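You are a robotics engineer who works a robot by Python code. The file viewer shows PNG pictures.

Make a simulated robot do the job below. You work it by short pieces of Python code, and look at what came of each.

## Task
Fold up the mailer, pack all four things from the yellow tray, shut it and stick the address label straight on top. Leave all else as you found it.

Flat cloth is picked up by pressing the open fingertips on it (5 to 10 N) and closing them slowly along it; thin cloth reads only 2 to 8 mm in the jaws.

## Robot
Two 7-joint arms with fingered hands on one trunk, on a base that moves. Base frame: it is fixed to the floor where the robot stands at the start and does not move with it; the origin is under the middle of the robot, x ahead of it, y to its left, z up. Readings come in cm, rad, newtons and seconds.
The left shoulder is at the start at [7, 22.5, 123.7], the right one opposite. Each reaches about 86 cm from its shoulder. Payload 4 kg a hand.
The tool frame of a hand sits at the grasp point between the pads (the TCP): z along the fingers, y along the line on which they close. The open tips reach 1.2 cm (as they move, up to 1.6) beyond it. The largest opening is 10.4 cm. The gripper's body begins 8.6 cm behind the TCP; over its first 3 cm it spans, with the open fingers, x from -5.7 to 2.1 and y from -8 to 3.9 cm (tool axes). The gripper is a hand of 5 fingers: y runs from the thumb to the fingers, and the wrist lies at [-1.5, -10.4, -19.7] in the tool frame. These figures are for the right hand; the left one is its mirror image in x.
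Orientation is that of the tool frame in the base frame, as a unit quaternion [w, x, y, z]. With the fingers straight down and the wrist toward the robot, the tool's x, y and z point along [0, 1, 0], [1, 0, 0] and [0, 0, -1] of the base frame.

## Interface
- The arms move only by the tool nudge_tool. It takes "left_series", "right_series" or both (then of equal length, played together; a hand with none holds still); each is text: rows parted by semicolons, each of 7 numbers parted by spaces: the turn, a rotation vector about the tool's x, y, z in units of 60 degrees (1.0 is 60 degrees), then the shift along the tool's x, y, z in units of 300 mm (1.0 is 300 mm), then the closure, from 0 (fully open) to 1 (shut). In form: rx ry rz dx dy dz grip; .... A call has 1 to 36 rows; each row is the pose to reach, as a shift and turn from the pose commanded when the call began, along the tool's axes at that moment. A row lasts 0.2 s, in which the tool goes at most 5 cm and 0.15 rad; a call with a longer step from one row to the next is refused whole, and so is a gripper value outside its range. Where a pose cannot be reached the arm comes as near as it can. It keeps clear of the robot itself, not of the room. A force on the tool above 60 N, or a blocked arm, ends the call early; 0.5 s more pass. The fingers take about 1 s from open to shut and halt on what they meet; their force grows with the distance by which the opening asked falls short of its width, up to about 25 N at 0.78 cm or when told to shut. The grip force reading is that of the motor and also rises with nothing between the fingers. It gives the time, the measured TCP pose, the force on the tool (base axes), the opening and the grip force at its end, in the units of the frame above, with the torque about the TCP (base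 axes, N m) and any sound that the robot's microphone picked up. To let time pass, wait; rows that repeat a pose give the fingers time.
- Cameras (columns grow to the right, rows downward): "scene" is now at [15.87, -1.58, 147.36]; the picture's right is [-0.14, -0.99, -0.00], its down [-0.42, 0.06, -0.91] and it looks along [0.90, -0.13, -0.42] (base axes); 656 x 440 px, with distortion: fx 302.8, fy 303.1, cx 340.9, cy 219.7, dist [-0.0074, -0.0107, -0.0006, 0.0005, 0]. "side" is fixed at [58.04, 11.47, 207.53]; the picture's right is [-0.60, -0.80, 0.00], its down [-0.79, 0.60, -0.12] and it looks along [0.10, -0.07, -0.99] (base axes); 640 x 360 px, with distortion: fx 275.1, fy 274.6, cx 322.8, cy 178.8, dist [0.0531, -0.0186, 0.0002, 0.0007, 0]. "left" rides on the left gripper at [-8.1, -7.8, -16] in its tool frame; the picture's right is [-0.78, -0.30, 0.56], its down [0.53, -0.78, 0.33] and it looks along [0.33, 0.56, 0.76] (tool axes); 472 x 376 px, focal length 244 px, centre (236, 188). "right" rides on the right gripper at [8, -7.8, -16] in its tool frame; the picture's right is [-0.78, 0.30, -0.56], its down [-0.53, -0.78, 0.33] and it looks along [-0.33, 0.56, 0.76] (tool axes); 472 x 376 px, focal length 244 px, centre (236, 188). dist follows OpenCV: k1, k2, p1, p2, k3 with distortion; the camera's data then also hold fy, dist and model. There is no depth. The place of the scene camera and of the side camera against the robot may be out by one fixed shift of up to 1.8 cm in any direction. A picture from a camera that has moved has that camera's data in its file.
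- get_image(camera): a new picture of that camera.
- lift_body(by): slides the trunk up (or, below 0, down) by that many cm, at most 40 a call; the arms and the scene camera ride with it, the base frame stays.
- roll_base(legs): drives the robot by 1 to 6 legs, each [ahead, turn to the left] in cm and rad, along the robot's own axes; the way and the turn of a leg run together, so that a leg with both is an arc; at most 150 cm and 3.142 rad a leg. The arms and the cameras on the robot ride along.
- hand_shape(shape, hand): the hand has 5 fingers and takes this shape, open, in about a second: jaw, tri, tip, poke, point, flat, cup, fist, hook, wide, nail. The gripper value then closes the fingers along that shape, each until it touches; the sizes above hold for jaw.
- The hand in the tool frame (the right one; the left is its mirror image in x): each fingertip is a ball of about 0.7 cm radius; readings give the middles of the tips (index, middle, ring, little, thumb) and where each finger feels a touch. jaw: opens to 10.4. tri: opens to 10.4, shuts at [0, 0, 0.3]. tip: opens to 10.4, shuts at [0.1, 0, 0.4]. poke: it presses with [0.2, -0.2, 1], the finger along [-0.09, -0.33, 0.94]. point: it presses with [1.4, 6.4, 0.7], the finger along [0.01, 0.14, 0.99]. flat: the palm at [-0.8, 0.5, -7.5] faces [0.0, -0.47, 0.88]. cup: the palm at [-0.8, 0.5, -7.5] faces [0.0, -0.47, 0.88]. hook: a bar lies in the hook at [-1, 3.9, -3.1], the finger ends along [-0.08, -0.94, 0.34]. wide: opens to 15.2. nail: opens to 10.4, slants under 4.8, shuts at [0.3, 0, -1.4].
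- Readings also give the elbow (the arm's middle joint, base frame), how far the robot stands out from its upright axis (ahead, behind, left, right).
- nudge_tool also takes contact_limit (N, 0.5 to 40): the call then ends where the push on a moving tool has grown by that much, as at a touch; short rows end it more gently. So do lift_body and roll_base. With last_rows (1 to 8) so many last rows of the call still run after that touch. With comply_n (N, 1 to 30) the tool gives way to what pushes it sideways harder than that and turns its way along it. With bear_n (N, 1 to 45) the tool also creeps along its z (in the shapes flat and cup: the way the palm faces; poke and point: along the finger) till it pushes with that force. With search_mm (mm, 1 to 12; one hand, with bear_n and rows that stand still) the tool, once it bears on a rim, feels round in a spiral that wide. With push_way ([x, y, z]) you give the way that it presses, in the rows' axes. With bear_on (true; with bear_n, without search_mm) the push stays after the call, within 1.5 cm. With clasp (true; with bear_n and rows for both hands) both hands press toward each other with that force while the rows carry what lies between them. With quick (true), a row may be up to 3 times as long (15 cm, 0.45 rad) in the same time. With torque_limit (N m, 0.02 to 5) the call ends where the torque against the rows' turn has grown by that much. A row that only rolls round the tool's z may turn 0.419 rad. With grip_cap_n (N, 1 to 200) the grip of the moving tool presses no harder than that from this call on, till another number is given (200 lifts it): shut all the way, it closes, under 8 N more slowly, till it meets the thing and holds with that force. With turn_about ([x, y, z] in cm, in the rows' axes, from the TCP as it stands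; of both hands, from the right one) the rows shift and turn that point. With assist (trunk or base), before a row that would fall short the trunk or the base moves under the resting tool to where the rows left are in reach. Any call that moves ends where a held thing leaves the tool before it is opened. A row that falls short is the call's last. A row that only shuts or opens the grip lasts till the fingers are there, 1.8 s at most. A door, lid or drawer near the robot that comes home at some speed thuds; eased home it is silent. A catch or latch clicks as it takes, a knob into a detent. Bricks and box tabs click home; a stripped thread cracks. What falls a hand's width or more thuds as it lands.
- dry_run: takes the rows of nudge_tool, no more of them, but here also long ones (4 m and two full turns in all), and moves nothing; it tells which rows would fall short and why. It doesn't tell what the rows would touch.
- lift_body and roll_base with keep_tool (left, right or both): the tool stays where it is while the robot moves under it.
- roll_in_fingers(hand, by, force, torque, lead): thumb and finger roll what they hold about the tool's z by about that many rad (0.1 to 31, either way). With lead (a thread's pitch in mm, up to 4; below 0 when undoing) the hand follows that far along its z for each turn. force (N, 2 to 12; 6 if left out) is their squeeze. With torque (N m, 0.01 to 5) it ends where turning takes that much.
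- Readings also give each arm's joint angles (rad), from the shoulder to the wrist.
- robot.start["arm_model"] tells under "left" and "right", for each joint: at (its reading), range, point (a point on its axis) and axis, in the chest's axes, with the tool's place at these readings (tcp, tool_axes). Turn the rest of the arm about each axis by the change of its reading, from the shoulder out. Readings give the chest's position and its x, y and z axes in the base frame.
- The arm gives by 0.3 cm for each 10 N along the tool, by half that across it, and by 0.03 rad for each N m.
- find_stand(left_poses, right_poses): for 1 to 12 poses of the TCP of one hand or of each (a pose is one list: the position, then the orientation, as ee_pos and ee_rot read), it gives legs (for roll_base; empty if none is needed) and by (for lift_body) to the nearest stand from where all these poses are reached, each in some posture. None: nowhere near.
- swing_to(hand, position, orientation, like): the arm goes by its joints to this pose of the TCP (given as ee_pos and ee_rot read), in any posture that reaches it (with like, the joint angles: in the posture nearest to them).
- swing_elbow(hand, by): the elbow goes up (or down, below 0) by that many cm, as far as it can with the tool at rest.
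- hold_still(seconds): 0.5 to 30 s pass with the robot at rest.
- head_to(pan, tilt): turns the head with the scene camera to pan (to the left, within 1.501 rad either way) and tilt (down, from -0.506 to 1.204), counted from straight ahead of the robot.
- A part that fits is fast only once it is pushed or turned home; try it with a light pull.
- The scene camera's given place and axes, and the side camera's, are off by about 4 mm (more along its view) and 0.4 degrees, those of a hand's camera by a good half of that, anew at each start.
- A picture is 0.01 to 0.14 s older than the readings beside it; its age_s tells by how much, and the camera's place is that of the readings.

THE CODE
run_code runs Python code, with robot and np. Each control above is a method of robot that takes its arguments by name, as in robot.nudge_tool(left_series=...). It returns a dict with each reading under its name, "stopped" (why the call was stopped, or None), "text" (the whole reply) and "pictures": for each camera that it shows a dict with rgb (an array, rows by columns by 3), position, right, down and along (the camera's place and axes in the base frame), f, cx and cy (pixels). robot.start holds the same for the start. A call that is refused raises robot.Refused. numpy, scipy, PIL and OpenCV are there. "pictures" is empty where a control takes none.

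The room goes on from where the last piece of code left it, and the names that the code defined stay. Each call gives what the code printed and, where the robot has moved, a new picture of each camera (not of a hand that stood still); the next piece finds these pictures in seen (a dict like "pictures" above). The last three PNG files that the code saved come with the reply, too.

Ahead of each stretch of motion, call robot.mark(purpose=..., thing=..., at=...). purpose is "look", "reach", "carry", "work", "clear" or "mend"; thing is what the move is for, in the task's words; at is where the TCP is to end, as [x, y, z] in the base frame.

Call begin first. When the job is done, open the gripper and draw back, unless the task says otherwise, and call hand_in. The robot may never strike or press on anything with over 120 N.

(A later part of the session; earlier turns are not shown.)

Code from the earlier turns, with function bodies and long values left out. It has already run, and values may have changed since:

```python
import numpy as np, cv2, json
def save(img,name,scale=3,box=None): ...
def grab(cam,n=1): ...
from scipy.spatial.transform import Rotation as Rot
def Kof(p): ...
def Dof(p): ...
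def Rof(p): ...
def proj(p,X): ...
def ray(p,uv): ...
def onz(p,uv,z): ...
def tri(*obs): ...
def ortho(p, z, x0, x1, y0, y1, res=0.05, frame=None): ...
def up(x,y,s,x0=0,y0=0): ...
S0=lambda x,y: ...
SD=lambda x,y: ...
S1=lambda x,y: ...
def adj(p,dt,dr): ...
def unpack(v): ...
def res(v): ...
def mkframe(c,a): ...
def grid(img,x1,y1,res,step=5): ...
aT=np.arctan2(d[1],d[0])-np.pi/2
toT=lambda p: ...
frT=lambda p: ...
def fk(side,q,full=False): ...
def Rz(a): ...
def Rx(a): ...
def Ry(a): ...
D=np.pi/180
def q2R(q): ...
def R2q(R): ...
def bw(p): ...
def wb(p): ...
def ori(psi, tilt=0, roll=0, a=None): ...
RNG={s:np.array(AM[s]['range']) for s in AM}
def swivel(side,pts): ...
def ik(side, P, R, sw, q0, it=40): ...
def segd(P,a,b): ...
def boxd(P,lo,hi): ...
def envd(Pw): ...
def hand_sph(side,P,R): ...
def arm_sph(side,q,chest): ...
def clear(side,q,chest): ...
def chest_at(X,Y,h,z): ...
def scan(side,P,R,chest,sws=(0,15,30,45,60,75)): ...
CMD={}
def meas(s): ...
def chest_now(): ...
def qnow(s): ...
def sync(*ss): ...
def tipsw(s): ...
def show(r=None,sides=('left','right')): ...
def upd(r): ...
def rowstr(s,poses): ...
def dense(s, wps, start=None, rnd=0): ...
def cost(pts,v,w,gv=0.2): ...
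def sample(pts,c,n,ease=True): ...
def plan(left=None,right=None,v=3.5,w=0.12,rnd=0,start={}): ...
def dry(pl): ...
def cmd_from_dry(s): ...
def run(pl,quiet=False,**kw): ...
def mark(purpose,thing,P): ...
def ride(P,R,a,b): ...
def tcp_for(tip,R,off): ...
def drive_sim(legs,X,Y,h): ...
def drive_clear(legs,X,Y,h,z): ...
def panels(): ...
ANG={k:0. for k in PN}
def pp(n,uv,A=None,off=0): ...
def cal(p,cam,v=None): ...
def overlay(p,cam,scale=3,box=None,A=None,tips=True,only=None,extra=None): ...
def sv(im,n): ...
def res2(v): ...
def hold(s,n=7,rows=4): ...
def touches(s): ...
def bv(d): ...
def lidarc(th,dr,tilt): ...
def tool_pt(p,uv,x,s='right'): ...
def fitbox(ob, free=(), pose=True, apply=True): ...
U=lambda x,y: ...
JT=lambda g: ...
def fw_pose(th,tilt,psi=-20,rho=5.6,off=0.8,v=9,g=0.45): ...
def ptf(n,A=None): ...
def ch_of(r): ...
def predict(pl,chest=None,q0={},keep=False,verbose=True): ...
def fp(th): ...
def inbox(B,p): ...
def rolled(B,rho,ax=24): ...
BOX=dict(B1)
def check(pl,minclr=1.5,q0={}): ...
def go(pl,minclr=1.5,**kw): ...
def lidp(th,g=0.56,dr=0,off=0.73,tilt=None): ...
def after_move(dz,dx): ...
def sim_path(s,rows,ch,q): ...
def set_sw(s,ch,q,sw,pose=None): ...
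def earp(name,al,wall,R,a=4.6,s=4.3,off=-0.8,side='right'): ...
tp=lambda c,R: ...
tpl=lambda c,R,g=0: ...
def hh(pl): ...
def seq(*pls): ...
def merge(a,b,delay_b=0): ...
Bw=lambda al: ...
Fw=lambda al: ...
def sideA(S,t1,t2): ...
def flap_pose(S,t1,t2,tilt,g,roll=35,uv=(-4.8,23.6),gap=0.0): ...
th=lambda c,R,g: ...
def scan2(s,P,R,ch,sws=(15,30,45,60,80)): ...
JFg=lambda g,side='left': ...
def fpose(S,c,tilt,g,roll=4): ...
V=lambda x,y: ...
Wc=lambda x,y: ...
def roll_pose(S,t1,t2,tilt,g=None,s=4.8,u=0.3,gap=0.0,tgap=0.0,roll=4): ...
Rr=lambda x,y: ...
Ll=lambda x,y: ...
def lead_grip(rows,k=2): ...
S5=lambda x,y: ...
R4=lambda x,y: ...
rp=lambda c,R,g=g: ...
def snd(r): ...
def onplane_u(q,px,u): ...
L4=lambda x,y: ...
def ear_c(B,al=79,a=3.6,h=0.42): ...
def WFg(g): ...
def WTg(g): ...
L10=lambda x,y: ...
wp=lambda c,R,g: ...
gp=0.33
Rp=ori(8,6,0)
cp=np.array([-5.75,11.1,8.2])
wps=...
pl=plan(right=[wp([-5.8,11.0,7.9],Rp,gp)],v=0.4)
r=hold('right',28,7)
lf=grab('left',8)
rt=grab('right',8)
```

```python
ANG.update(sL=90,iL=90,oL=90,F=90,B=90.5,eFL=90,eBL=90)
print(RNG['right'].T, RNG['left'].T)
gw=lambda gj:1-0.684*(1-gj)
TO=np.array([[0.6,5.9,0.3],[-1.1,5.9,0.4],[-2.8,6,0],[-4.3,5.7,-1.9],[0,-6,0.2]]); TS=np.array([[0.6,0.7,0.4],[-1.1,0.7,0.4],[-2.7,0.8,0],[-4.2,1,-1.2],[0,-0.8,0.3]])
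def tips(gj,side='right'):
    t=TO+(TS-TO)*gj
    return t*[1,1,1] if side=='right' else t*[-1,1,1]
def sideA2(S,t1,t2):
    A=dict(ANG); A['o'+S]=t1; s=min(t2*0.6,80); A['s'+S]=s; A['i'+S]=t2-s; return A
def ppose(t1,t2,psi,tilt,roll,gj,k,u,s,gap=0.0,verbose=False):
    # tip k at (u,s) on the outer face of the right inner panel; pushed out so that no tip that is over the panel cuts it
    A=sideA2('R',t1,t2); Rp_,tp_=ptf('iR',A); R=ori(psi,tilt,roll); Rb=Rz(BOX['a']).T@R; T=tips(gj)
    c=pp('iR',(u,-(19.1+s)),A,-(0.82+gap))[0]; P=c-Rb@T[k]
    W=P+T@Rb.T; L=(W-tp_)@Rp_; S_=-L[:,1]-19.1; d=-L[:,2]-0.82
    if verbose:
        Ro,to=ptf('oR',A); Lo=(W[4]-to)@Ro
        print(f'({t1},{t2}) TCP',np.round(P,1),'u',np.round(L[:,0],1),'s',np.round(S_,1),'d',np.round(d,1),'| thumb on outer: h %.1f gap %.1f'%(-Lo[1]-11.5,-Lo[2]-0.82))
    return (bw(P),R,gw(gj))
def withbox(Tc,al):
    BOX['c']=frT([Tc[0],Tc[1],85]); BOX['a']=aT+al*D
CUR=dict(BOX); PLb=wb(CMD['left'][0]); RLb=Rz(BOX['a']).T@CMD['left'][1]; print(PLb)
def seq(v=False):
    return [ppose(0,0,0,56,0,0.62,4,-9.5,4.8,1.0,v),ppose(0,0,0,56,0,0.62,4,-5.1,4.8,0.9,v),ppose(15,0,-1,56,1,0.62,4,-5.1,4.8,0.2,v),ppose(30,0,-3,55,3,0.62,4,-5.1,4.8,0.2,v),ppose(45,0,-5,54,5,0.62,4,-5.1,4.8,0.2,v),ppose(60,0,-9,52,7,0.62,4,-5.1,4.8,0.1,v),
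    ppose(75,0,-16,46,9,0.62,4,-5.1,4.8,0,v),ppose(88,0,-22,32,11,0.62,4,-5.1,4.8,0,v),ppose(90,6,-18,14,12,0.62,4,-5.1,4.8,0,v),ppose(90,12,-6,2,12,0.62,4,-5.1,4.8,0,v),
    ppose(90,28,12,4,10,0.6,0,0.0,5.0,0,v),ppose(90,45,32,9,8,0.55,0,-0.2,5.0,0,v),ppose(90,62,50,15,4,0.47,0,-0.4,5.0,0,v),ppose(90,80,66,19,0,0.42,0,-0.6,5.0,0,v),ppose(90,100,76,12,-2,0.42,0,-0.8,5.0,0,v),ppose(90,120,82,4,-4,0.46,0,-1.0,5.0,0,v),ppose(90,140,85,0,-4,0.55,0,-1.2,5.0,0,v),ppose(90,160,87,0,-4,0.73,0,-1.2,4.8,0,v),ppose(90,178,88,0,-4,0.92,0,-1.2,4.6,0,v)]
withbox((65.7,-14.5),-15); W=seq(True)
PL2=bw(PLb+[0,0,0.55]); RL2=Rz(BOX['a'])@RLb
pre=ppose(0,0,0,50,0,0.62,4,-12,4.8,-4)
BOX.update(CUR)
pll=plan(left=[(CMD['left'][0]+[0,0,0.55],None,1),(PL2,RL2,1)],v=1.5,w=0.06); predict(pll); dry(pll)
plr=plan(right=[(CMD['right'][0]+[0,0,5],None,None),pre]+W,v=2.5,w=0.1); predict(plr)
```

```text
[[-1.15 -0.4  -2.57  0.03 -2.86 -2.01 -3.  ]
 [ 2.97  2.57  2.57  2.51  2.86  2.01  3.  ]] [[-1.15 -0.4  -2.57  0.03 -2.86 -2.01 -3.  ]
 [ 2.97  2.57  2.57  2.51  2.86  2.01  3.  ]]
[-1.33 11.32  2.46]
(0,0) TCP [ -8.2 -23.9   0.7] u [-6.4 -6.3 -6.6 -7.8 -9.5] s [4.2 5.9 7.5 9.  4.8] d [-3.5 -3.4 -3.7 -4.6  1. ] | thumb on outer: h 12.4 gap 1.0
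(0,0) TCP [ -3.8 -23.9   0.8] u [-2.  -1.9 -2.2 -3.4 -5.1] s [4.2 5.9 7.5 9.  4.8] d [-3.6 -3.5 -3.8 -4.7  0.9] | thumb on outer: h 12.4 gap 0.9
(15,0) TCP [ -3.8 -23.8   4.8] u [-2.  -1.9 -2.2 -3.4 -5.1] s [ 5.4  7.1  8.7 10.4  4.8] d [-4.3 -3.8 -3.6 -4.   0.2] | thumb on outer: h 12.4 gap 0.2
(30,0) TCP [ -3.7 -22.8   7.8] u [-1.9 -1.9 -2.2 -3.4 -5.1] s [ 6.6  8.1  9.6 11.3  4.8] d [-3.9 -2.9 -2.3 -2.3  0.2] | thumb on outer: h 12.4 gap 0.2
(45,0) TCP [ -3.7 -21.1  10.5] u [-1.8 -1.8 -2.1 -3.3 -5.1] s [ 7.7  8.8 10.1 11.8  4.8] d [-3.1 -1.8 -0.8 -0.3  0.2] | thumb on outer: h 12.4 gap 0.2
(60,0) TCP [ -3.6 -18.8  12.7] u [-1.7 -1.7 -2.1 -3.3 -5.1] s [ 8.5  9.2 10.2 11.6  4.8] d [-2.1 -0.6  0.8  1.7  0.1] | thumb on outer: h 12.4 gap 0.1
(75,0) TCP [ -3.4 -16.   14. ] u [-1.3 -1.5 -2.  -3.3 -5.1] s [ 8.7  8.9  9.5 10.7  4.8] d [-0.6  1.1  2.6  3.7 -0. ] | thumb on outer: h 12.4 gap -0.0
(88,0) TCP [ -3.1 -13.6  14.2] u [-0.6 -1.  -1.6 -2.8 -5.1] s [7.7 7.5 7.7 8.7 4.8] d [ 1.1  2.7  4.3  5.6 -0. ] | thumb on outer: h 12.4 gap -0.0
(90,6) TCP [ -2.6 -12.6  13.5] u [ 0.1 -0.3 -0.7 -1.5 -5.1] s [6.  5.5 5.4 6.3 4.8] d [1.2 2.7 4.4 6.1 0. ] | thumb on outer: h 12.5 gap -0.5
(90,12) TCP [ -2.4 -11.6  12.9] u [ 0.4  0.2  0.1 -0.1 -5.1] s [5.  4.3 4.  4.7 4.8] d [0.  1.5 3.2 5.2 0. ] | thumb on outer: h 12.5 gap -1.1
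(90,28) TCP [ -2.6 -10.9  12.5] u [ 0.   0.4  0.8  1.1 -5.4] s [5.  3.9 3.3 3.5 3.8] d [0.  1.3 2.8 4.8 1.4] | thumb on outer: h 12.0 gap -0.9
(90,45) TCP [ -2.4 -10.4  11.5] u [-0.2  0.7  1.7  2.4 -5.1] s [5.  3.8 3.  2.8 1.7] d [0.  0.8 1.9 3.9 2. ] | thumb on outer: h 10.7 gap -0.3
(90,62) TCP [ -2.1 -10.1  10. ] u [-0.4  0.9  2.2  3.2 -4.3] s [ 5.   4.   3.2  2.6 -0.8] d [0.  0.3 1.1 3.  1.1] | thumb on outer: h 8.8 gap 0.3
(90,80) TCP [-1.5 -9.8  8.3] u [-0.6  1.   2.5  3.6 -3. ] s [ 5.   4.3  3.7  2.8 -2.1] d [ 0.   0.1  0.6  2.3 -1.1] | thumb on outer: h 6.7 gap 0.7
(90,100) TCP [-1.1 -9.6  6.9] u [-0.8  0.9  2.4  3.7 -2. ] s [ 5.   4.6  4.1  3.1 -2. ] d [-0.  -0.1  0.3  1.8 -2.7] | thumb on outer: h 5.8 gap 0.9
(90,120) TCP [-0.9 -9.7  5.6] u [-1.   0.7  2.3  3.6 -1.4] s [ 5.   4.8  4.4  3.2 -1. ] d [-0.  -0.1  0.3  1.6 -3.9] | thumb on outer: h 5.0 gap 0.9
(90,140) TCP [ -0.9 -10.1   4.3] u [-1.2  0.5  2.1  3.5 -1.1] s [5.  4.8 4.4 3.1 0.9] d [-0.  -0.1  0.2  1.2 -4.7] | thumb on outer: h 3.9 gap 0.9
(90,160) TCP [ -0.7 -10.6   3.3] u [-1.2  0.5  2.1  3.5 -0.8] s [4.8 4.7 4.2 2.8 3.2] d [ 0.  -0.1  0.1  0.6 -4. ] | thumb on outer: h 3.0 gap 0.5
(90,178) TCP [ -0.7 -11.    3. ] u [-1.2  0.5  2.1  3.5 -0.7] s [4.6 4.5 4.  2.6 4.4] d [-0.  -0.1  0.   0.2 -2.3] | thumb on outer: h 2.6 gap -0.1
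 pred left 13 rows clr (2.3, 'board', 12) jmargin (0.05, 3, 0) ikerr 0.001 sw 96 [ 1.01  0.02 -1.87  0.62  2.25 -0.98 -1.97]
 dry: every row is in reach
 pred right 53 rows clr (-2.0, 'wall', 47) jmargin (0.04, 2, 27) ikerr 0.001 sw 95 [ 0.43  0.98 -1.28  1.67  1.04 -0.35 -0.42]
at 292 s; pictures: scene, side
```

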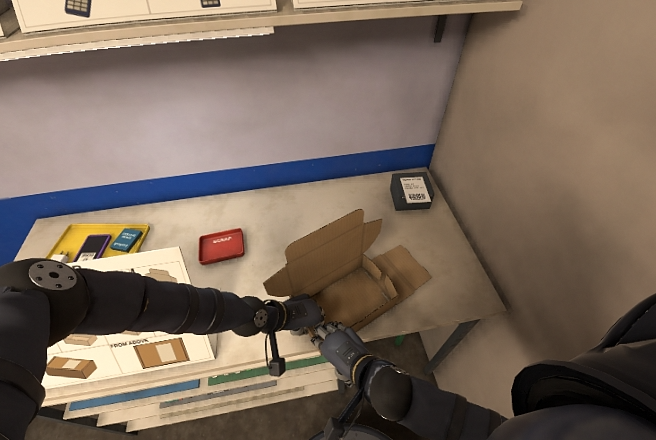

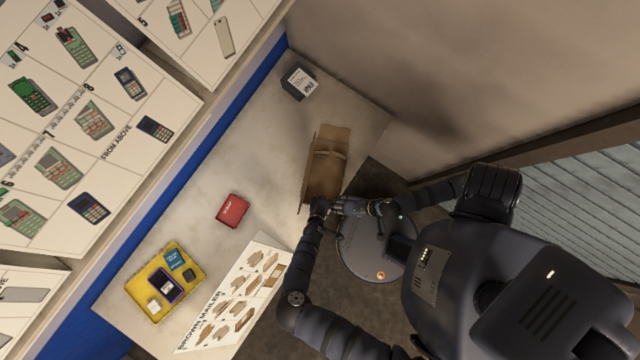

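```python
def path_q(s,rows,ch,q,pr=False):
    for i,(P,R,g) in enumerate(rows):
        q,e=ik(s,ch[1].T@(P-ch[0]),ch[1].T@R,None,q); c,k=clear(s,q,ch)
        if pr: print(i,np.round(q,2),'e%.3f'%e,round(c,1),k,round(swivel(s,fk(s,q,True)[2])/D), np.round(toT(fk(s,q,True)[2][3]@ch[1].T+ch[0]),0))
    return q
ch=chest_now(); print(toT(ch[0]), (np.arctan2(ch[1][1,0],ch[1][0,0])-aT)/D)
path_q('right',plr['right'][::2],ch,qnow('right'),True);
```

```text
[ 19.03 -12.33 143.74] 13.19341612645268
0 [-0.45  0.36 -0.6   2.01 -0.42 -0.72  0.62] e0.000 6.9 wall 3 [ 22. -46. 115.]
1 [-0.48  0.39 -0.59  2.14 -0.42 -0.81  0.6 ] e0.000 5.9 wall 3 [ 21. -47. 115.]
2 [-0.69  0.29 -0.44  2.1  -0.78 -0.57  0.82] e0.000 7.1 wall -16 [ 15. -45. 118.]
3 [-0.87 -0.03 -0.16  2.01 -1.35 -0.19  1.21] e0.001 15.7 wall -54 [  8. -37. 121.]
4 [-0.85  0.15 -0.27  1.89 -1.93 -0.54  1.98] e0.000 9.9 wall -65 [  9. -42. 121.]
5 [-0.82  0.21 -0.31  1.74 -2.07 -0.82  2.25] e0.000 8.5 wall -89 [ 11. -44. 120.]
6 [-0.77  0.2  -0.3   1.57 -2.13 -1.06  2.44] e0.001 9.1 wall -113 [ 12. -43. 119.]
7 [-0.6   0.18 -0.33  1.26 -2.21 -1.22  2.61] e0.000 10.8 wall -105 [ 16. -42. 116.]
8 [-0.49  0.19 -0.31  1.17 -2.2  -1.2   2.64] e0.000 11.0 wall 23 [ 19. -41. 114.]
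9 [-0.59  0.22 -0.27  1.41 -2.15 -1.11  2.54] e0.000 9.5 wall 23 [ 17. -43. 116.]
10 [-0.67  0.19 -0.25  1.64 -2.09 -1.    2.4 ] e0.000 9.7 wall -3 [ 14. -43. 117.]
11 [-0.69  0.07 -0.23  1.81 -2.01 -0.91  2.21] e0.001 13.3 wall -28 [ 13. -39. 117.]
12 [-0.68 -0.14 -0.19  1.93 -1.84 -0.78  1.93] e0.000 19.2 table -41 [ 12. -32. 117.]
13 [-0.66 -0.33 -0.12  2.01 -1.57 -0.67  1.6 ] e0.000 20.5 table -48 [ 12. -26. 118.]
14 [-0.62 -0.38 -0.04  2.11 -1.06 -0.64  1.1 ] e0.000 20.5 wall -45 [ 12. -24. 118.]
15 [-0.55 -0.27 -0.03  2.17 -0.66 -0.84  0.83] e0.000 20.5 wall -29 [ 14. -27. 116.]
16 [-0.47 -0.12 -0.02  2.19 -0.35 -1.04  0.66] e0.001 20.5 wall -13 [ 17. -32. 114.]
17 [-0.47  0.01 -0.04  2.19 -0.19 -1.02  0.56] e0.000 16.5 wall -1 [ 18. -36. 113.]
18 [-0.47  0.15 -0.07  2.18 -0.04 -0.96  0.46] e0.000 12.1 wall 11 [ 19. -40. 114.]
19 [-0.47  0.3  -0.1   2.14  0.11 -0.84  0.36] e0.000 7.8 wall 24 [ 21. -45. 115.]
20 [-0.46  0.45 -0.16  2.09  0.25 -0.7   0.26] e0.000 4.2 wall 38 [ 23. -49. 116.]
21 [-0.43  0.61 -0.24  2.02  0.39 -0.52  0.14] e0.000 2.9 wall 52 [ 26. -53. 118.]
22 [-0.33  0.79 -0.41  1.92  0.55 -0.32  0.02] e0.001 0.1 wall 69 [ 30. -56. 121.]
23 [-0.11  0.95 -0.7   1.84  0.72 -0.2  -0.1 ] e0.000 -1.8 wall 83 [ 36. -58. 123.]
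24 [ 0.16  1.   -0.97  1.79  0.84 -0.29 -0.19] e0.001 -1.5 wall 88 [ 41. -58. 125.]
25 [ 0.32  0.96 -1.12  1.73  0.91 -0.44 -0.3 ] e0.000 0.0 wall 88 [ 44. -56. 125.]
26 [ 0.37  0.97 -1.21  1.67  1.06 -0.38 -0.46] e0.000 0.1 wall 92 [ 45. -56. 125.]
at 292 s; pictures: none, as the robot has not moved
```

```python
X0,Y0,H0=19.6,-12.3,13.19
def seq2(v=False):
    return [ppose(0,0,8,56,0,0.62,4,-9.5,4.8,1.0,v),ppose(0,0,8,56,0,0.62,4,-5.1,4.8,0.9,v),ppose(30,0,4,55,3,0.62,4,-5.1,4.8,0.2,v),ppose(60,0,-6,52,7,0.62,4,-5.1,4.8,0.1,v),
    ppose(88,0,-16,32,11,0.62,4,-5.1,4.8,0,v),ppose(90,12,-6,2,12,0.62,4,-5.1,4.8,0,v),
    ppose(90,45,32,9,8,0.55,0,-0.2,5.0,0,v),ppose(90,80,64,19,0,0.46,0,-0.6,5.0,0,v),ppose(90,120,78,4,-4,0.54,0,-1.0,5.0,0,v),ppose(90,178,84,0,-4,0.92,0,-1.2,4.6,0,v)]
def interp(ws,n=3):
    o=[]
    for a,b in zip(ws[:-1],ws[1:]):
        rv=Rot.from_matrix(a[1].T@b[1]).as_rotvec()
        for t in np.arange(1,n+1)/n: o.append((a[0]+(b[0]-a[0])*t,a[1]@Rot.from_rotvec(rv*t).as_matrix(),a[2]))
    return o
import time; t0=time.time()
def trial(al,Tc,h,d,z):
    withbox(Tc,al); W=seq2(); pre=ppose(0,0,8,50,0,0.62,4,-12,4.8,-4); PL2=bw(PLb+[0,0,0.55]); RL2=Rz(BOX['a'])@RLb; BOX.update(CUR)
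    hm=(h+H0)/2; X=X0+d*np.cos(hm*D); Y=Y0+d*np.sin(hm*D)
    ch0=chest_now(); n=8; ql=qnow('left'); qr=qnow('right')
    up_=(CMD['right'][0]+[0,0,5],CMD['right'][1],0)
    # base first (left tool kept, right rides), then arms
    for t in np.arange(1,n+1)/n:
        c=chest_at(X0+(X-X0)*t-0.5,Y0+(Y-Y0)*t,H0+(h-H0)*t,143.7+(z-143.7)*t); ql,e=ik('left',c[1].T@(CMD['left'][0]-c[0]),c[1].T@CMD['left'][1],None,ql)
    Pr=c[0]+c[1]@ch0[1].T@(up_[0]-ch0[0]); Rr=c[1]@ch0[1].T@up_[1]
    a=sim_path('left',interp([(CMD['left'][0],CMD['left'][1],1),(PL2,RL2,1)],6),c,ql)
    b=sim_path('right',interp([(Pr,Rr,0),pre],6)+interp([pre]+W,2),c,qr)
    print((al,Tc,h,d,z),'L',a[:4],np.round(a[4][3],2),'R',b[:4])
for al in(-15,-25):
    for h in (0,-12,-24):
        for d in (0,-5):
            trial(al,(65.7+(1 if al<-20 else 0),-15.5),h,d,143.7)
print(time.time()-t0)
```

```text
(-15, (65.7, -15.5), 0, 0, 143.7) L ((2.2, 'board', 5), (0.07, 3, 0), 0.0, 96) 1.01 R ((0.6, 'wall', 21), (-0.36, 2, 14), 0.001, 64)
(-15, (65.7, -15.5), 0, -5, 143.7) L ((3.1, 'board', 5), (0.39, 3, 0), 0.001, 95) 0.67 R ((3.1, 'wall', 21), (-0.34, 2, 14), 0.001, 52)
(-15, (65.7, -15.5), -12, 0, 143.7) L ((1.8, 'board', 5), (-0.1, 3, 0), 0.001, 102) 1.25 R ((3.1, 'wall', 21), (-0.27, 2, 14), 0.001, 51)
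(-15, (65.7, -15.5), -12, -5, 143.7) L ((2.4, 'board', 5), (0.21, 3, 0), 0.0, 96) 1.0 R ((5.2, 'wall', 21), (-0.27, 2, 14), 0.001, 43)
(-15, (65.7, -15.5), -24, 0, 143.7) L ((3.5, 'board', 5), (-0.4, 3, 5), 0.0, 170) 1.41 R ((5.4, 'wall', 21), (-0.16, 2, 14), 0.001, 43)
(-15, (65.7, -15.5), -24, -5, 143.7) L ((3.5, 'board', 5), (-0.41, 3, 5), 0.0, 173) 1.21 R ((8.8, 'wall', 21), (-0.21, 2, 15), 0.001, 35)
(-25, (66.7, -15.5), 0, 0, 143.7) L ((2.6, 'board', 5), (0.14, 3, 0), 0.0, 92) 0.69 R ((3.9, 'wall', 21), (-0.73, 2, 15), 0.001, 46)
(-25, (66.7, -15.5), 0, -5, 143.7) L ((3.8, 'board', 5), (0.4, 4, 4), 0.052, 92) 0.5 R ((7.9, 'wall', 0), (-0.73, 2, 15), 0.001, 28)
(-25, (66.7, -15.5), -12, 0, 143.7) L ((1.4, 'board', 5), (-0.06, 3, 0), 0.0, 97) 1.02 R ((6.7, 'wall', 21), (-0.73, 2, 15), 0.001, 35)
(-25, (66.7, -15.5), -12, -5, 143.7) L ((3.0, 'board', 5), (0.33, 3, 0), 0.0, 93) 0.66 R ((11.6, 'wall', 22), (-0.73, 2, 15), 0.001, 22)
(-25, (66.7, -15.5), -24, 0, 143.7) L ((4.6, 'board', 4), (-0.5, 3, 5), 0.001, 178) 1.23 R ((10.5, 'wall', 22), (-0.68, 2, 15), 0.001, 26)
(-25, (66.7, -15.5), -24, -5, 143.7) L ((4.7, 'board', 5), (-0.48, 3, 5), 0.0, 178) 0.97 R ((13.3, 'table', 25), (-0.72, 2, 15), 0.001, 17)
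2.4807679653167725
at 292 s; pictures: none, as the robot has not moved
```

```python
ik_free=ik
def ik(side,P,R,sw,q0,it=40):
    if sw is not None: return ik_free(side,P,R,sw,q0,it)
    q=np.array(q0,float); lo=RNG[side][:,0]+0.01; hi=RNG[side][:,1]-0.01; lo[3]=0.1
    for k in range(it):
        p,r,pts,axs=fk(side,q,True)
        e=np.r_[(P-p)/30,Rot.from_matrix(R@r.T).as_rotvec()]
        if np.abs(e).max()<1e-3: break
        J=np.vstack([np.cross(axs,p-pts).T/30,axs.T]); m=np.ones(7)
        for _ in range(3):
            Jm=J*m; dq=Jm.T@np.linalg.solve(Jm@Jm.T+1e-4*np.eye(6),e)
            bad=((q<=lo+1e-6)&(dq<0))|((q>=hi-1e-6)&(dq>0))
            if not bad.any(): break
            m[bad]=0
        q=np.clip(q+dq*min(1,0.4/max(np.abs(dq).max(),1e-9)),lo,hi)
    return q,np.abs(e).max()
def seq2(v=False,p0=12):
    return [ppose(0,0,p0,56,0,0.62,4,-9.5,4.7,1.0,v),ppose(0,0,p0,56,0,0.62,4,-5.1,4.7,0.9,v),ppose(30,0,p0,55,2,0.62,4,-5.1,4.7,0.2,v),ppose(60,0,p0,52,4,0.62,4,-5.1,4.7,0.1,v),
    ppose(90,0,p0,44,6,0.62,4,-5.1,4.7,0,v),ppose(90,35,p0,28,6,0.62,4,-5.1,4.7,0,v),ppose(90,60,p0,14,6,0.62,4,-5.1,4.7,0,v),ppose(90,76,p0,1,6,0.62,4,-5.1,4.7,0,v),
    ppose(90,77,38,2,4,0.58,1,0.4,4.7,0,v),ppose(90,82,64,12,0,0.5,1,0.4,4.7,0,v),ppose(90,100,72,10,-2,0.5,1,0.4,4.7,0,v),ppose(90,120,78,4,-4,0.55,1,0.4,4.7,0,v),ppose(90,178,82,0,-4,0.92,1,0.4,4.6,0,v)]
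withbox((65.7,-15.5),-15); seq2(True); BOX.update(CUR)
for al in(-15,-22):
    for h in (5,-6,-16):
        for d in (0,-4):
            trial(al,(65.7+(0.8 if al<-20 else 0),-15.5),h,d,143.7)
```

```text
(0,0) TCP [ -8.2 -23.5   0.7] u [-6.6 -6.2 -6.1 -7.  -9.5] s [3.5 5.1 6.8 8.5 4.7] d [-3.5 -3.4 -3.7 -4.6  1. ] | thumb on outer: h 12.3 gap 1.0
(0,0) TCP [ -3.8 -23.5   0.8] u [-2.2 -1.8 -1.7 -2.6 -5.1] s [3.5 5.1 6.8 8.5 4.7] d [-3.6 -3.5 -3.8 -4.7  0.9] | thumb on outer: h 12.3 gap 0.9
(30,0) TCP [ -3.8 -22.4   7.8] u [-2.1 -1.7 -1.5 -2.4 -5.1] s [ 5.8  7.2  8.8 10.7  4.7] d [-4.3 -3.4 -2.8 -2.6  0.2] | thumb on outer: h 12.3 gap 0.2
(60,0) TCP [ -3.6 -18.2  12.6] u [-1.9 -1.4 -1.2 -1.9 -5.1] s [ 7.7  8.5  9.5 11.1  4.7] d [-3.2 -1.7 -0.4  0.7  0.1] | thumb on outer: h 12.3 gap 0.1
(90,0) TCP [ -3.3 -12.   14.5] u [-1.4 -0.9 -0.6 -1.1 -5.1] s [8.5 8.3 8.5 9.5 4.7] d [-1.4  0.2  1.9  3.7  0. ] | thumb on outer: h 12.3 gap 0.0
(90,35) TCP [-2.8 -8.8 13.5] u [-0.5 -0.1  0.3  0.  -5.1] s [7.7 6.6 5.9 5.8 4.7] d [0.1 1.4 2.8 4.9 0. ] | thumb on outer: h 11.9 gap -3.1
(90,60) TCP [-2.5 -6.9 11.6] u [-0.   0.4  0.7  0.8 -5.1] s [6.8 5.3 4.  3.2 4.7] d [ 0.3  0.9  1.9  3.9 -0. ] | thumb on outer: h 10.5 gap -4.9
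(90,76) TCP [-2.4 -6.1  9.7] u [ 0.1  0.5  0.9  1.2 -5.1] s [6.4 4.7 3.2 2.  4.7] d [-0.4 -0.2  0.4  2.1 -0. ] | thumb on outer: h 9.3 gap -5.6
(90,77) TCP [-2.5 -7.6  9.7] u [-0.6  0.4  1.5  2.4 -4.9] s [6.  4.7 3.5 2.6 2. ] d [-0.1  0.   0.6  2.2  0.6] | thumb on outer: h 9.3 gap -2.9
(90,82) TCP [-2.  -9.   8.6] u [-1.1  0.4  1.9  3.1 -3.5] s [ 5.4  4.7  4.1  3.3 -0.9] d [-0.1  0.   0.5  2.1 -0.5] | thumb on outer: h 7.6 gap -0.4
(90,100) TCP [-1.7 -9.   7.1] u [-1.2  0.4  2.   3.2 -2.7] s [ 5.2  4.7  4.1  3.1 -1. ] d [ 0.1 -0.   0.4  1.8 -2.1] | thumb on outer: h 6.2 gap -0.2
(90,120) TCP [-1.3 -9.2  5.7] u [-1.3  0.4  2.   3.3 -2. ] s [ 5.   4.7  4.2  3.  -0.1] d [ 0.1 -0.   0.3  1.5 -3.2] | thumb on outer: h 5.1 gap -0.1
(90,178) TCP [ -0.9 -10.8   2.9] u [-1.3  0.4  2.   3.4 -1. ] s [4.7 4.6 4.1 2.7 4.5] d [ 0.2 -0.  -0.1 -0.1 -2.2] | thumb on outer: h 2.5 gap -0.3
(-15, (65.7, -15.5), 5, 0, 143.7) L ((2.5, 'board', 5), (0.15, 3, 0), 0.001, 100) 0.89 R ((1.0, 'wall', 27), (0.01, 2, 3), 0.0, 66)
(-15, (65.7, -15.5), 5, -4, 143.7) L ((3.3, 'board', 5), (0.39, 3, 0), 0.001, 94) 0.56 R ((2.2, 'wall', 27), (0.01, 2, 3), 0.001, 62)
(-15, (65.7, -15.5), -6, 0, 143.7) L ((2.0, 'board', 5), (0.09, 3, 0), 0.001, 106) 1.14 R ((0.8, 'wall', 27), (0.01, 2, 4), 0.001, 69)
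(-15, (65.7, -15.5), -6, -4, 143.7) L ((2.5, 'board', 5), (0.24, 3, 0), 0.0, 96) 0.92 R ((2.1, 'wall', 26), (0.01, 2, 4), 0.001, 67)
(-15, (65.7, -15.5), -16, 0, 143.7) L ((1.8, 'board', 5), (0.06, 3, 0), 0.0, 107) 1.31 R ((2.1, 'wall', 26), (0.05, 2, 5), 0.001, 67)
(-15, (65.7, -15.5), -16, -4, 143.7) L ((2.2, 'board', 5), (0.14, 3, 0), 0.001, 101) 1.13 R ((3.2, 'wall', 25), (0.05, 2, 5), 0.001, 69)
(-22, (66.5, -15.5), 5, 0, 143.7) L ((2.9, 'board', 5), (0.19, 3, 0), 0.001, 98) 0.61 R ((3.5, 'wall', 31), (0.01, 2, 2), 0.001, 57)
(-22, (66.5, -15.5), 5, -4, 143.7) L ((3.7, 'board', 5), (0.42, 4, 4), 0.045, 92) 0.5 R ((6.6, 'wall', 0), (0.01, 2, 4), 0.001, 40)
(-22, (66.5, -15.5), -6, 0, 143.7) L ((1.9, 'board', 5), (0.11, 3, 0), 0.001, 103) 0.96 R ((8.8, 'wall', 0), (0.01, 2, 3), 0.001, 28)
(-22, (66.5, -15.5), -6, -4, 143.7) L ((2.9, 'board', 5), (0.31, 3, 0), 0.0, 93) 0.66 R ((9.1, 'wall', 0), (0.01, 2, 3), 0.001, 25)
(-22, (66.5, -15.5), -16, 0, 143.7) L ((1.2, 'board', 5), (0.08, 3, 0), 0.001, 104) 1.16 R ((6.9, 'wall', 27), (0.01, 2, 3), 0.001, 38)
(-22, (66.5, -15.5), -16, -4, 143.7) L ((2.2, 'board', 5), (0.18, 3, 0), 0.001, 99) 0.94 R ((8.6, 'wall', 27), (0.01, 2, 3), 0.001, 34)
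at 292 s; pictures: none, as the robot has not moved
```

```python
CMD['right']=cmd_from_dry('right')
Pr=CMD['right'][0]+bv([-1.5,-1.0,5.2])
a=plan(right=[(CMD['right'][0]+[0,0,2.5],None,None),(Pr,None,gw(0.3))],v=2.0,rnd=0.8)
mark('clear','top of the left side wall',Pr)
r=go(a); snd(r)
b=plan(left=[(CMD['left'][0]+[0,0,0.55],None,1.0)],v=0.3)
mark('carry','mailer',b['left'][-1][0])
r=go(b,grip_cap_n=22); snd(r)
r=upd(robot.roll_base(legs=[[-1.0,-21*D]],keep_tool='left')); print(r['text'][:600])
CMD['left']=cmd_from_dry('left'); CMD['right']=cmd_from_dry('right'); show(); snd(r)
ch=chest_now(); print(toT(ch[0]), (np.arctan2(ch[1][1,0],ch[1][0,0])-aT)/D); print(touches('left'))
sc=grab('scene',3); lf=grab('left',3); rt=grab('right',3); sv(overlay(sc,'scene',2),'a.png'); sv(overlay(rt,'right',2.5),'b.png')
```

```text
pred right 3 rows clr (4.6, 'wall', 2) jm (0.33, 4, 2) ikerr 0.000 sw 5
 dry: every row is in reach
t 294.1 stopped: None chest z 143.82
   left_touch : [[-0.64, 0.71, 0.41], [1.08, 0.43, 0.31], [2.65, 0.33, -0.07], None, [-0.03, -0.33, 0.07]]
   right joints allow a turn about the tool's z of : [0.698, -5.236]
  left box [-1.18 11.07  2.92] err [ 0.15 -0.25  0.46] rot 0.005 F [-1.19 -0.16 11.7 ] w 1.05 gf 14.5 sw 130 clr 12.2 board q [ 1.3  -0.   -2.53  1.33  2.33  0.08 -0.93]
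  right box [-12.67   9.4   10.82] err [ 0.32 -0.08  0.37] rot 0.065 F [-0.91 -0.14 -0.2 ] w 7.3 gf 0.0 sw 8 clr 5.2 wall q [-0.46  0.43 -0.6   2.2  -0.31 -0.92  0.55]
   sound: []
 pred left 2 rows clr (12.1, 'board', 0) jm (0.03, 3, 1) ikerr 0.000 sw 131
 dry: every row is in reach
t 294.8 stopped: None chest z 143.78
   left_touch : [[-0.53, 0.67, 0.48], [1.03, 0.42, 0.31], [2.74, 0.32, -0.04], None, [-0.02, -0.34, 0.09]]
   left joints allow a turn about the tool's z of : [1.396, 0.0]
  left box [-1.24 11.17  3.03] err [ 0.09 -0.15  0.02] rot 0.008 F [-0.11  0.49  2.  ] w 0.86 gf 21.8 sw 131 clr 12.1 board q [ 1.31 -0.01 -2.53  1.34  2.33  0.08 -0.92]
  right box [-12.56   9.4   10.75] err [ 0.43 -0.07  0.3 ] rot 0.067 F [-0.18  0.55  0.6 ] w 7.3 gf 0.1 sw 8 clr 5.4 wall q [-0.46  0.43 -0.6   2.2  -0.31 -0.92  0.55]
   sound: []
clock: 298.6
left_ee_pos: [60.61, 11.18, 88.01]
left_ee_rot: [-0.013, 0.957, 0.287, 0.037]
left_contact_force: [0.4, -0.4, 3.5]
left_wrist_torque: [0.0, 0.02, -0.04]
left_grip_width: 0.67
left_gripper_force: 22.1
left_shape: jaw
left_fingertips: [[-0.78, 1.13, 0.31], [1.07, 0.86, 0.31], [2.62, 0.69, -0.05], [4.19, 0.89, -1.19], [-0.22, -0.78, 0.24]]
left_touch: [[-0.7, 0.68, 0.37], [0.98, 0.41, 0.33], [2.57, 0.16, -0.06], -, [-0.12, -0.28, 0.28]]
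left_joint angles: [1.33, 0.38, -2.571, 1.6, 2.546, 0.325, -1.141]
left_elbow: [51.52, 34.78, 135.01]
right_ee_pos: [52.76, -9.4, 95.81]
right_ee_rot
t 298.6 stopped: None chest z 144.07
   left_touch : [[-0.7, 0.68, 0.37], [0.98, 0.41, 0.33], [2.57, 0.16, -0.06], None, [-0.12, -0.28, 0.28]]
  left box [-1.04 11.18  3.01] err [ 0.17 -0.17 -0.07] rot 0.000 F [ 0.04 -0.56  3.5 ] w 0.67 gf 22.1 sw 136 clr 11.8 board q [ 1.33  0.38 -2.57  1.6   2.55  0.33 -1.14]
  right box [-20.4    0.68  10.81] err [ 0.09 -0.03 -0.02] rot 0.000 F [0.31 0.52 1.3 ] w 7.3 gf 0.0 sw 8 clr 5.9 wall q [-0.46  0.43 -0.6   2.2  -0.31 -0.91  0.55]
   sound: []
[ 18.65 -12.32 144.07] -7.723104655710048
[([-0.7, 0.68, 0.37], [-1.79, 10.59, 2.58]), ([0.98, 0.41, 0.33], [-0.1, 10.65, 2.76]), ([2.57, 0.16, -0.06], [1.47, 10.7, 3.27]), None, ([-0.12, -0.28, 0.28], [-1.11, 11.47, 2.72])]
at 299 s; pictures: scene, right, left, side, a.png, b.png
```

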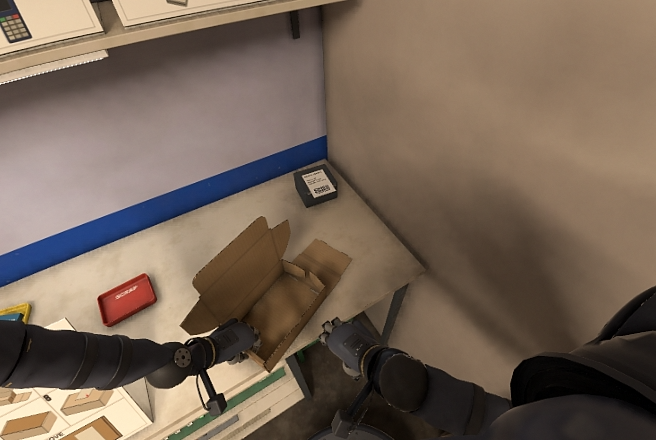

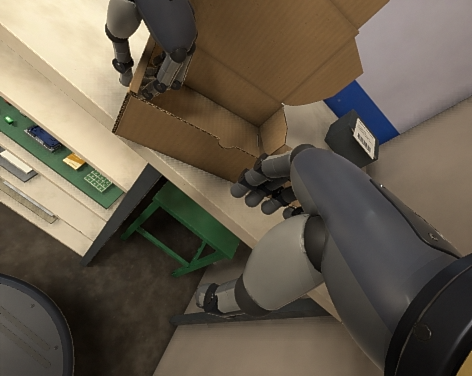

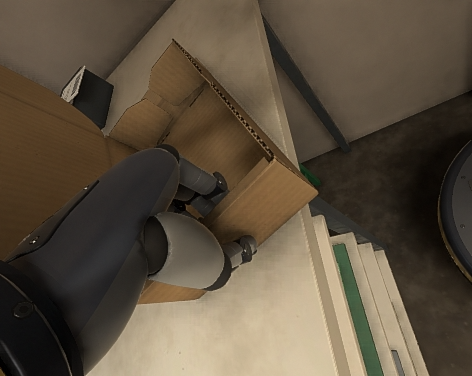

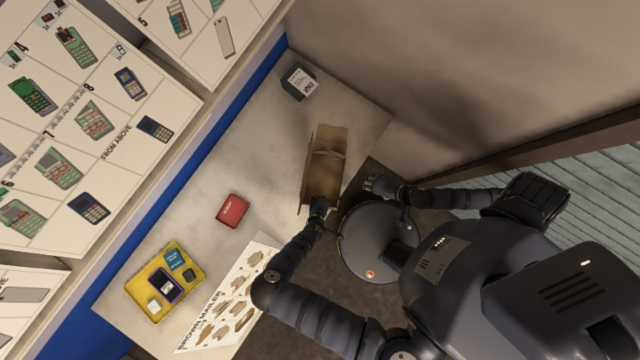

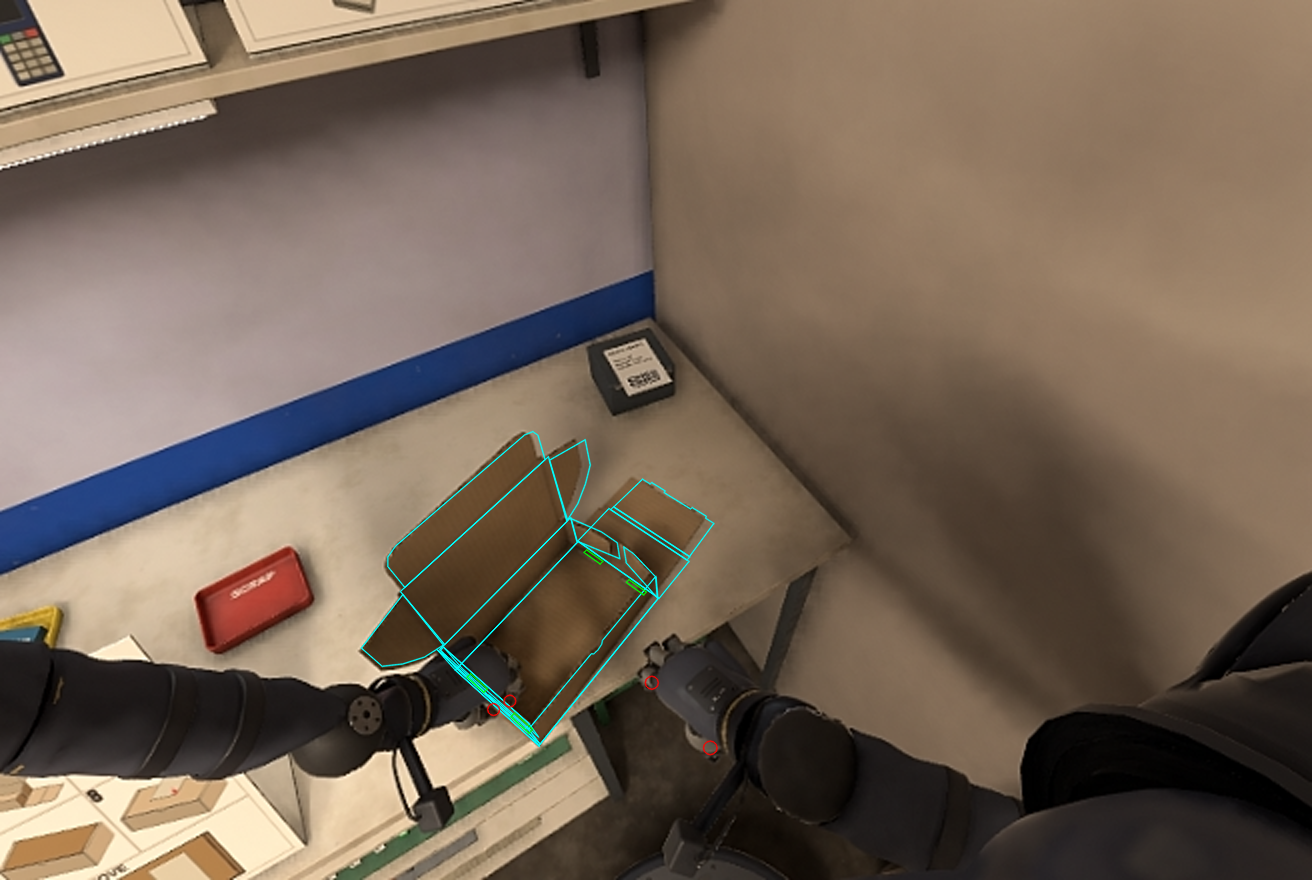

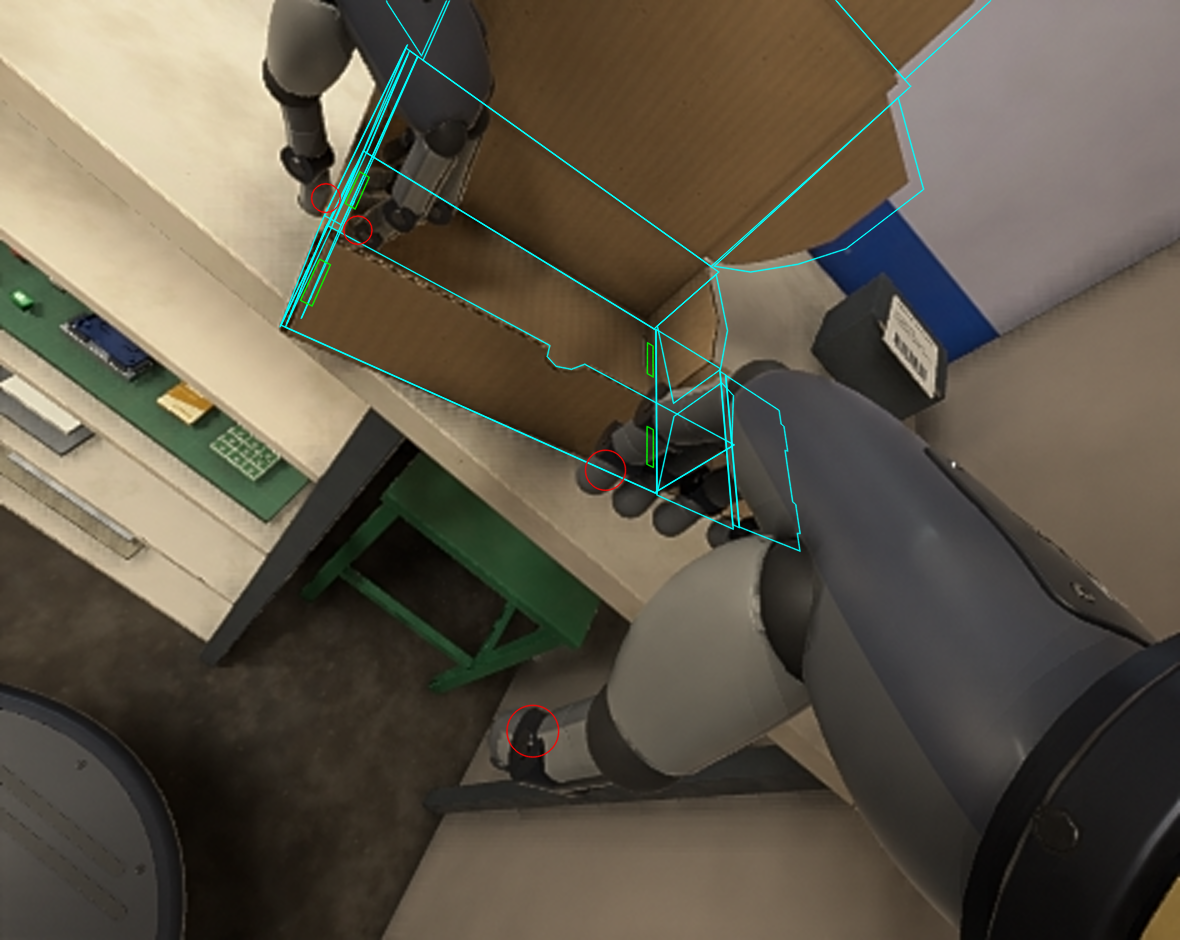

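```python
BOX['a']=CUR['a']+1.0*D; BOX['c']=CUR['c']+bv([0.35,0,0]); CUR=dict(BOX)
PLb=wb(CMD['left'][0]); RLb=Rz(BOX['a']).T@CMD['left'][1]; print(PLb)
for al,Tc in [(-22,(66.5,-17)),(-20,(66.3,-17)),(-20,(66.3,-18.5))]:
    withbox(Tc,al); W=seq2(); pre=ppose(0,0,12,52,0,0.62,4,-12.0,4.7,-1.5); PL2=bw(PLb+[0,0,0.05]); RL2=Rz(BOX['a'])@RLb; BOX.update(CUR)
    pl=plan(left=[(PL2,RL2,1)],right=[pre],v=1.6,w=0.055)
    print(al,Tc); q=predict(pl); dry(pl)
    plr=plan(right=W,start={'right':pre},v=2.5,w=0.1); predict(plr,q0=q); dry({'right':pl['right'][::2]+plr['right']})
```

```text
[-1.37 11.37  3.08]
-22 (66.5, -17)
 pred left 18 rows clr (3.1, 'board', 17) jmargin (0.01, 3, 0) ikerr 0.000 sw 105 [ 1.04  0.44 -1.86  0.94  2.29 -0.85 -1.95]
 pred right 18 rows clr (6.0, 'wall', 0) jmargin (0.01, 2, 12) ikerr 0.001 sw -81 [-0.54 -0.38  0.42  1.36 -0.67  0.9   0.35]
 dry: every row is in reach
 pred right 34 rows clr (3.9, 'wall', 28) jmargin (0.01, 2, 9) ikerr 0.001 sw 51 [ 0.31  0.5  -0.88  1.49  0.9  -0.76 -0.67]
 dry: right hand would fall short: row 25, 26, 27, 28, 29, 30, 31, 32, 33, 34, 35, 36 (row 25: the arm would meet the robot's body; short by 0.2 cm and 0.07 rad; another posture of the arm reaches the last pose; with assist the robot looks for a place from which the rows are in reach)
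-20 (66.3, -17)
 pred left 17 rows clr (3.1, 'board', 16) jmargin (0.01, 3, 0) ikerr 0.000 sw 105 [ 1.04  0.47 -1.87  1.    2.29 -0.8  -1.91]
 pred right 17 rows clr (5.9, 'wall', 0) jmargin (0.01, 2, 13) ikerr 0.001 sw -64 [-0.51 -0.38  0.46  1.37 -0.75  0.92  0.42]
 dry: every row is in reach
 pred right 34 rows clr (2.5, 'wall', 30) jmargin (0.02, 2, 9) ikerr 0.001 sw 61 [ 0.43  0.56 -1.07  1.47  0.99 -0.67 -0.63]
 dry: right hand would fall short: row 25, 26, 27, 28, 29, 30, 31, 32, 33, 34, 35, 36 (row 25: the arm would meet the robot's body; short by 0.3 cm and 0.105 rad; another posture of the arm reaches the last pose; with assist the robot looks for a place from which the rows are in reach)
-20 (66.3, -18.5)
 pred left 17 rows clr (4.1, 'board', 16) jmargin (0.01, 3, 0) ikerr 0.000 sw 105 [ 1.04  0.44 -1.88  0.99  2.29 -0.79 -1.89]
 pred right 17 rows clr (5.9, 'wall', 0) jmargin (0.05, 2, 14) ikerr 0.001 sw -43 [-0.51 -0.35  0.46  1.37 -0.74  0.91  0.44]
 dry: every row is in reach
 pred right 34 rows clr (1.1, 'wall', 29) jmargin (0.06, 2, 8) ikerr 0.001 sw 65 [ 0.46  0.6  -1.11  1.47  1.05 -0.64 -0.65]
 dry: right hand would fall short: row 24, 25, 26, 27, 28, 29, 30, 31, 32, 33, 34, 35, 36 (row 24: the arm would meet the robot's body; short by 0.6 cm and 0.07 rad; another posture of the arm reaches the last pose; with assist the robot looks for a place from which the rows are in reach)
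at 299 s; pictures: scene, side
```

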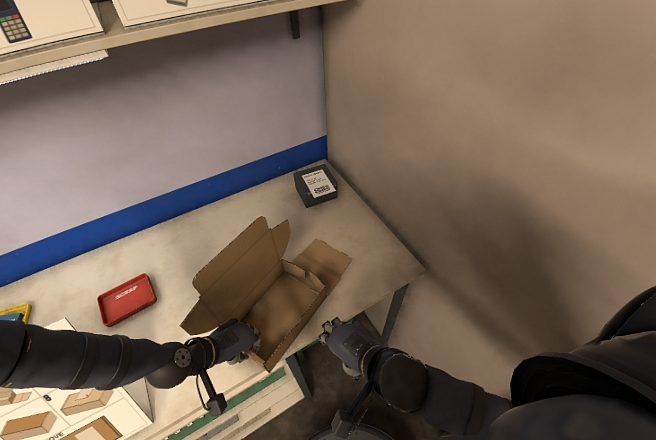

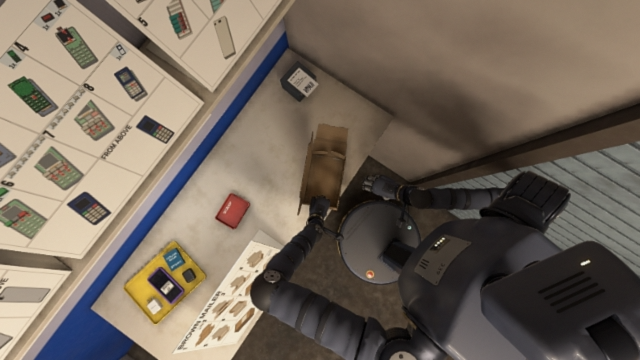

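```python
def seq3(v=False,p0=30,gj=0.64,s=4.3):
    f=lambda t1,t2,ps,tl,ro,gap=0,u=-5.1:ppose(t1,t2,ps,tl,ro,gj,4,u,s,gap,v)
    return [f(0,0,p0-6,56,0,1.0,-9.5),f(0,0,p0-6,56,0,0.9),f(30,0,p0-4,56,2,0.2),f(60,0,p0,55,4,0.1),f(90,0,p0+4,50,6),f(90,35,p0+2,34,6),f(90,60,p0,16,5),f(90,76,p0,1,4),
    ppose(90,77,(p0+66)/2,2,3,0.57,1,0.0,5.5,0,v),ppose(90,82,66,12,0,0.44,1,0.0,5.5,0,v),ppose(90,100,72,10,-2,0.43,1,0.0,5.4,0,v),ppose(90,120,78,4,-4,0.48,1,0.0,5.3,0,v),ppose(90,178,82,0,-4,0.92,1,0.0,4.8,0,v)]
for al,Tc,p0 in [(-22,(66.5,-17),30),(-22,(66.5,-17),40),(-20,(66.3,-17),30)]:
    withbox(Tc,al); W=seq3(p0==30 and al==-22,p0); pre=ppose(0,0,p0-6,52,0,0.64,4,-12.0,4.7,-1.5); PL2=bw(PLb+[0,0,0.05]); RL2=Rz(BOX['a'])@RLb; BOX.update(CUR)
    pl=plan(left=[(PL2,RL2,1)],right=[pre],v=1.6,w=0.055)
    print(al,Tc,p0); q=predict(pl); dry(pl)
    rows=interp([pre]+W,2); predict({'right':rows},q0=q); dry({'right':pl['right'][1::3]+[pre]+rows}); print(len(pl['right'][1::3])+1)
```

```text
(0,0) TCP [ -8.3 -22.9   0.6] u [-7.  -6.3 -5.9 -6.3 -9.5] s [2.5 4.1 5.7 7.5 4.3] d [-3.3 -3.3 -3.6 -4.4  1. ] | thumb on outer: h 11.9 gap 1.0
(0,0) TCP [ -3.9 -22.9   0.7] u [-2.6 -1.9 -1.5 -1.9 -5.1] s [2.5 4.1 5.7 7.5 4.3] d [-3.4 -3.4 -3.7 -4.5  0.9] | thumb on outer: h 11.9 gap 0.9
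(30,0) TCP [ -3.9 -21.8   7.5] u [-2.7 -1.9 -1.3 -1.7 -5.1] s [4.8 6.1 7.6 9.7 4.3] d [-4.5 -3.7 -3.1 -2.9  0.2] | thumb on outer: h 11.9 gap 0.2
(60,0) TCP [ -4.  -17.6  12.3] u [-2.8 -1.8 -1.1 -1.3 -5.1] s [ 7.   7.6  8.6 10.2  4.3] d [-3.8 -2.5 -1.4 -0.1  0.1] | thumb on outer: h 11.9 gap 0.1
(90,0) TCP [ -3.8 -11.5  14.2] u [-2.6 -1.5 -0.7 -0.6 -5.1] s [8.3 8.2 8.4 9.2 4.3] d [-2.4 -1.1  0.3  2.3  0. ] | thumb on outer: h 11.9 gap 0.0
(90,35) TCP [-3.3 -8.4 13.4] u [-1.7 -0.7  0.1  0.4 -5.1] s [8.3 7.4 6.7 6.6 4.3] d [-0.7  0.4  1.7  3.7  0. ] | thumb on outer: h 11.5 gap -2.8
(90,60) TCP [-2.9 -6.6 11.4] u [-1.  -0.1  0.7  1.2 -5.1] s [7.6 6.3 5.2 4.5 4.3] d [-0.3  0.3  1.2  3.1 -0. ] | thumb on outer: h 10.3 gap -4.5
(90,76) TCP [-2.8 -5.7  9.7] u [-0.9 -0.   0.9  1.7 -5.1] s [7.4 5.9 4.6 3.6 4.3] d [-0.7 -0.5  0.1  1.7 -0. ] | thumb on outer: h 9.2 gap -5.3
(90,77) TCP [-2.8 -7.3  9.9] u [-1.3  0.   1.3  2.4 -4.8] s [6.6 5.5 4.6 3.8 1.9] d [-0.1  0.   0.5  2.2  0.8] | thumb on outer: h 9.4 gap -2.8
(90,82) TCP [-2.5 -8.5  8.7] u [-1.6  0.   1.5  2.7 -3.9] s [ 6.2  5.5  4.9  4.1 -0.8] d [-0.   0.   0.5  2.2 -0.5] | thumb on outer: h 7.6 gap -0.5
(90,100) TCP [-2.2 -8.6  7. ] u [-1.6  0.   1.6  2.8 -3.3] s [ 5.9  5.4  4.8  3.8 -0.9] d [ 0.1 -0.   0.4  1.8 -2.3] | thumb on outer: h 6.0 gap -0.2
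(90,120) TCP [-1.8 -9.   5.4] u [-1.7 -0.   1.6  2.9 -2.5] s [ 5.6  5.3  4.8  3.6 -0.1] d [ 0.1 -0.   0.3  1.5 -3.6] | thumb on outer: h 4.8 gap 0.1
(90,178) TCP [ -1.3 -10.8   2.7] u [-1.7  0.   1.6  3.  -1.4] s [4.9 4.8 4.3 2.9 4.7] d [ 0.2 -0.  -0.1 -0.1 -2.2] | thumb on outer: h 2.3 gap -0.3
-22 (66.5, -17) 30
 pred left 17 rows clr (3.0, 'board', 16) jmargin (0.01, 3, 0) ikerr 0.000 sw 105 [ 1.03  0.44 -1.85  0.94  2.29 -0.85 -1.95]
 pred right 17 rows clr (5.8, 'wall', 0) jmargin (0.19, 2, 14) ikerr 0.001 sw -9 [-0.56 -0.21  0.3   1.36 -0.7   0.9   0.46]
 dry: every row is in reach
 pred right 26 rows clr (-0.7, 'wall', 20) jmargin (0.21, 2, 0) ikerr 0.000 sw 89 [ 0.8   0.63 -1.67  1.49  0.91 -0.38 -0.12]
 dry: every row is in reach
7
-22 (66.5, -17) 40
 pred left 17 rows clr (3.0, 'board', 16) jmargin (0.01, 3, 0) ikerr 0.000 sw 105 [ 1.03  0.44 -1.85  0.94  2.29 -0.85 -1.95]
 pred right 17 rows clr (5.4, 'wall', 1) jmargin (0.33, 4, 0) ikerr 0.001 sw 34 [-0.56 -0.01  0.14  1.35 -0.62  0.89  0.49]
 dry: every row is in reach
 pred right 26 rows clr (-1.7, 'wall', 19) jmargin (0.39, 2, 0) ikerr 0.001 sw 103 [ 1.    0.59 -1.97  1.49  0.72 -0.25  0.27]
 dry: every row is in reach
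7
-20 (66.3, -17) 30
 pred left 17 rows clr (3.1, 'board', 16) jmargin (0.01, 3, 0) ikerr 0.000 sw 105 [ 1.04  0.47 -1.87  1.    2.29 -0.8  -1.91]
 pred right 17 rows clr (5.7, 'wall', 1) jmargin (0.25, 2, 14) ikerr 0.001 sw 9 [-0.55 -0.15  0.27  1.36 -0.68  0.89  0.47]
 dry: every row is in reach
 pred right 26 rows clr (-1.3, 'wall', 19) jmargin (0.26, 2, 0) ikerr 0.001 sw 96 [ 0.9   0.62 -1.8   1.48  0.98 -0.31 -0.12]
 dry: every row is in reach
7
at 299 s; pictures: scene, side
```

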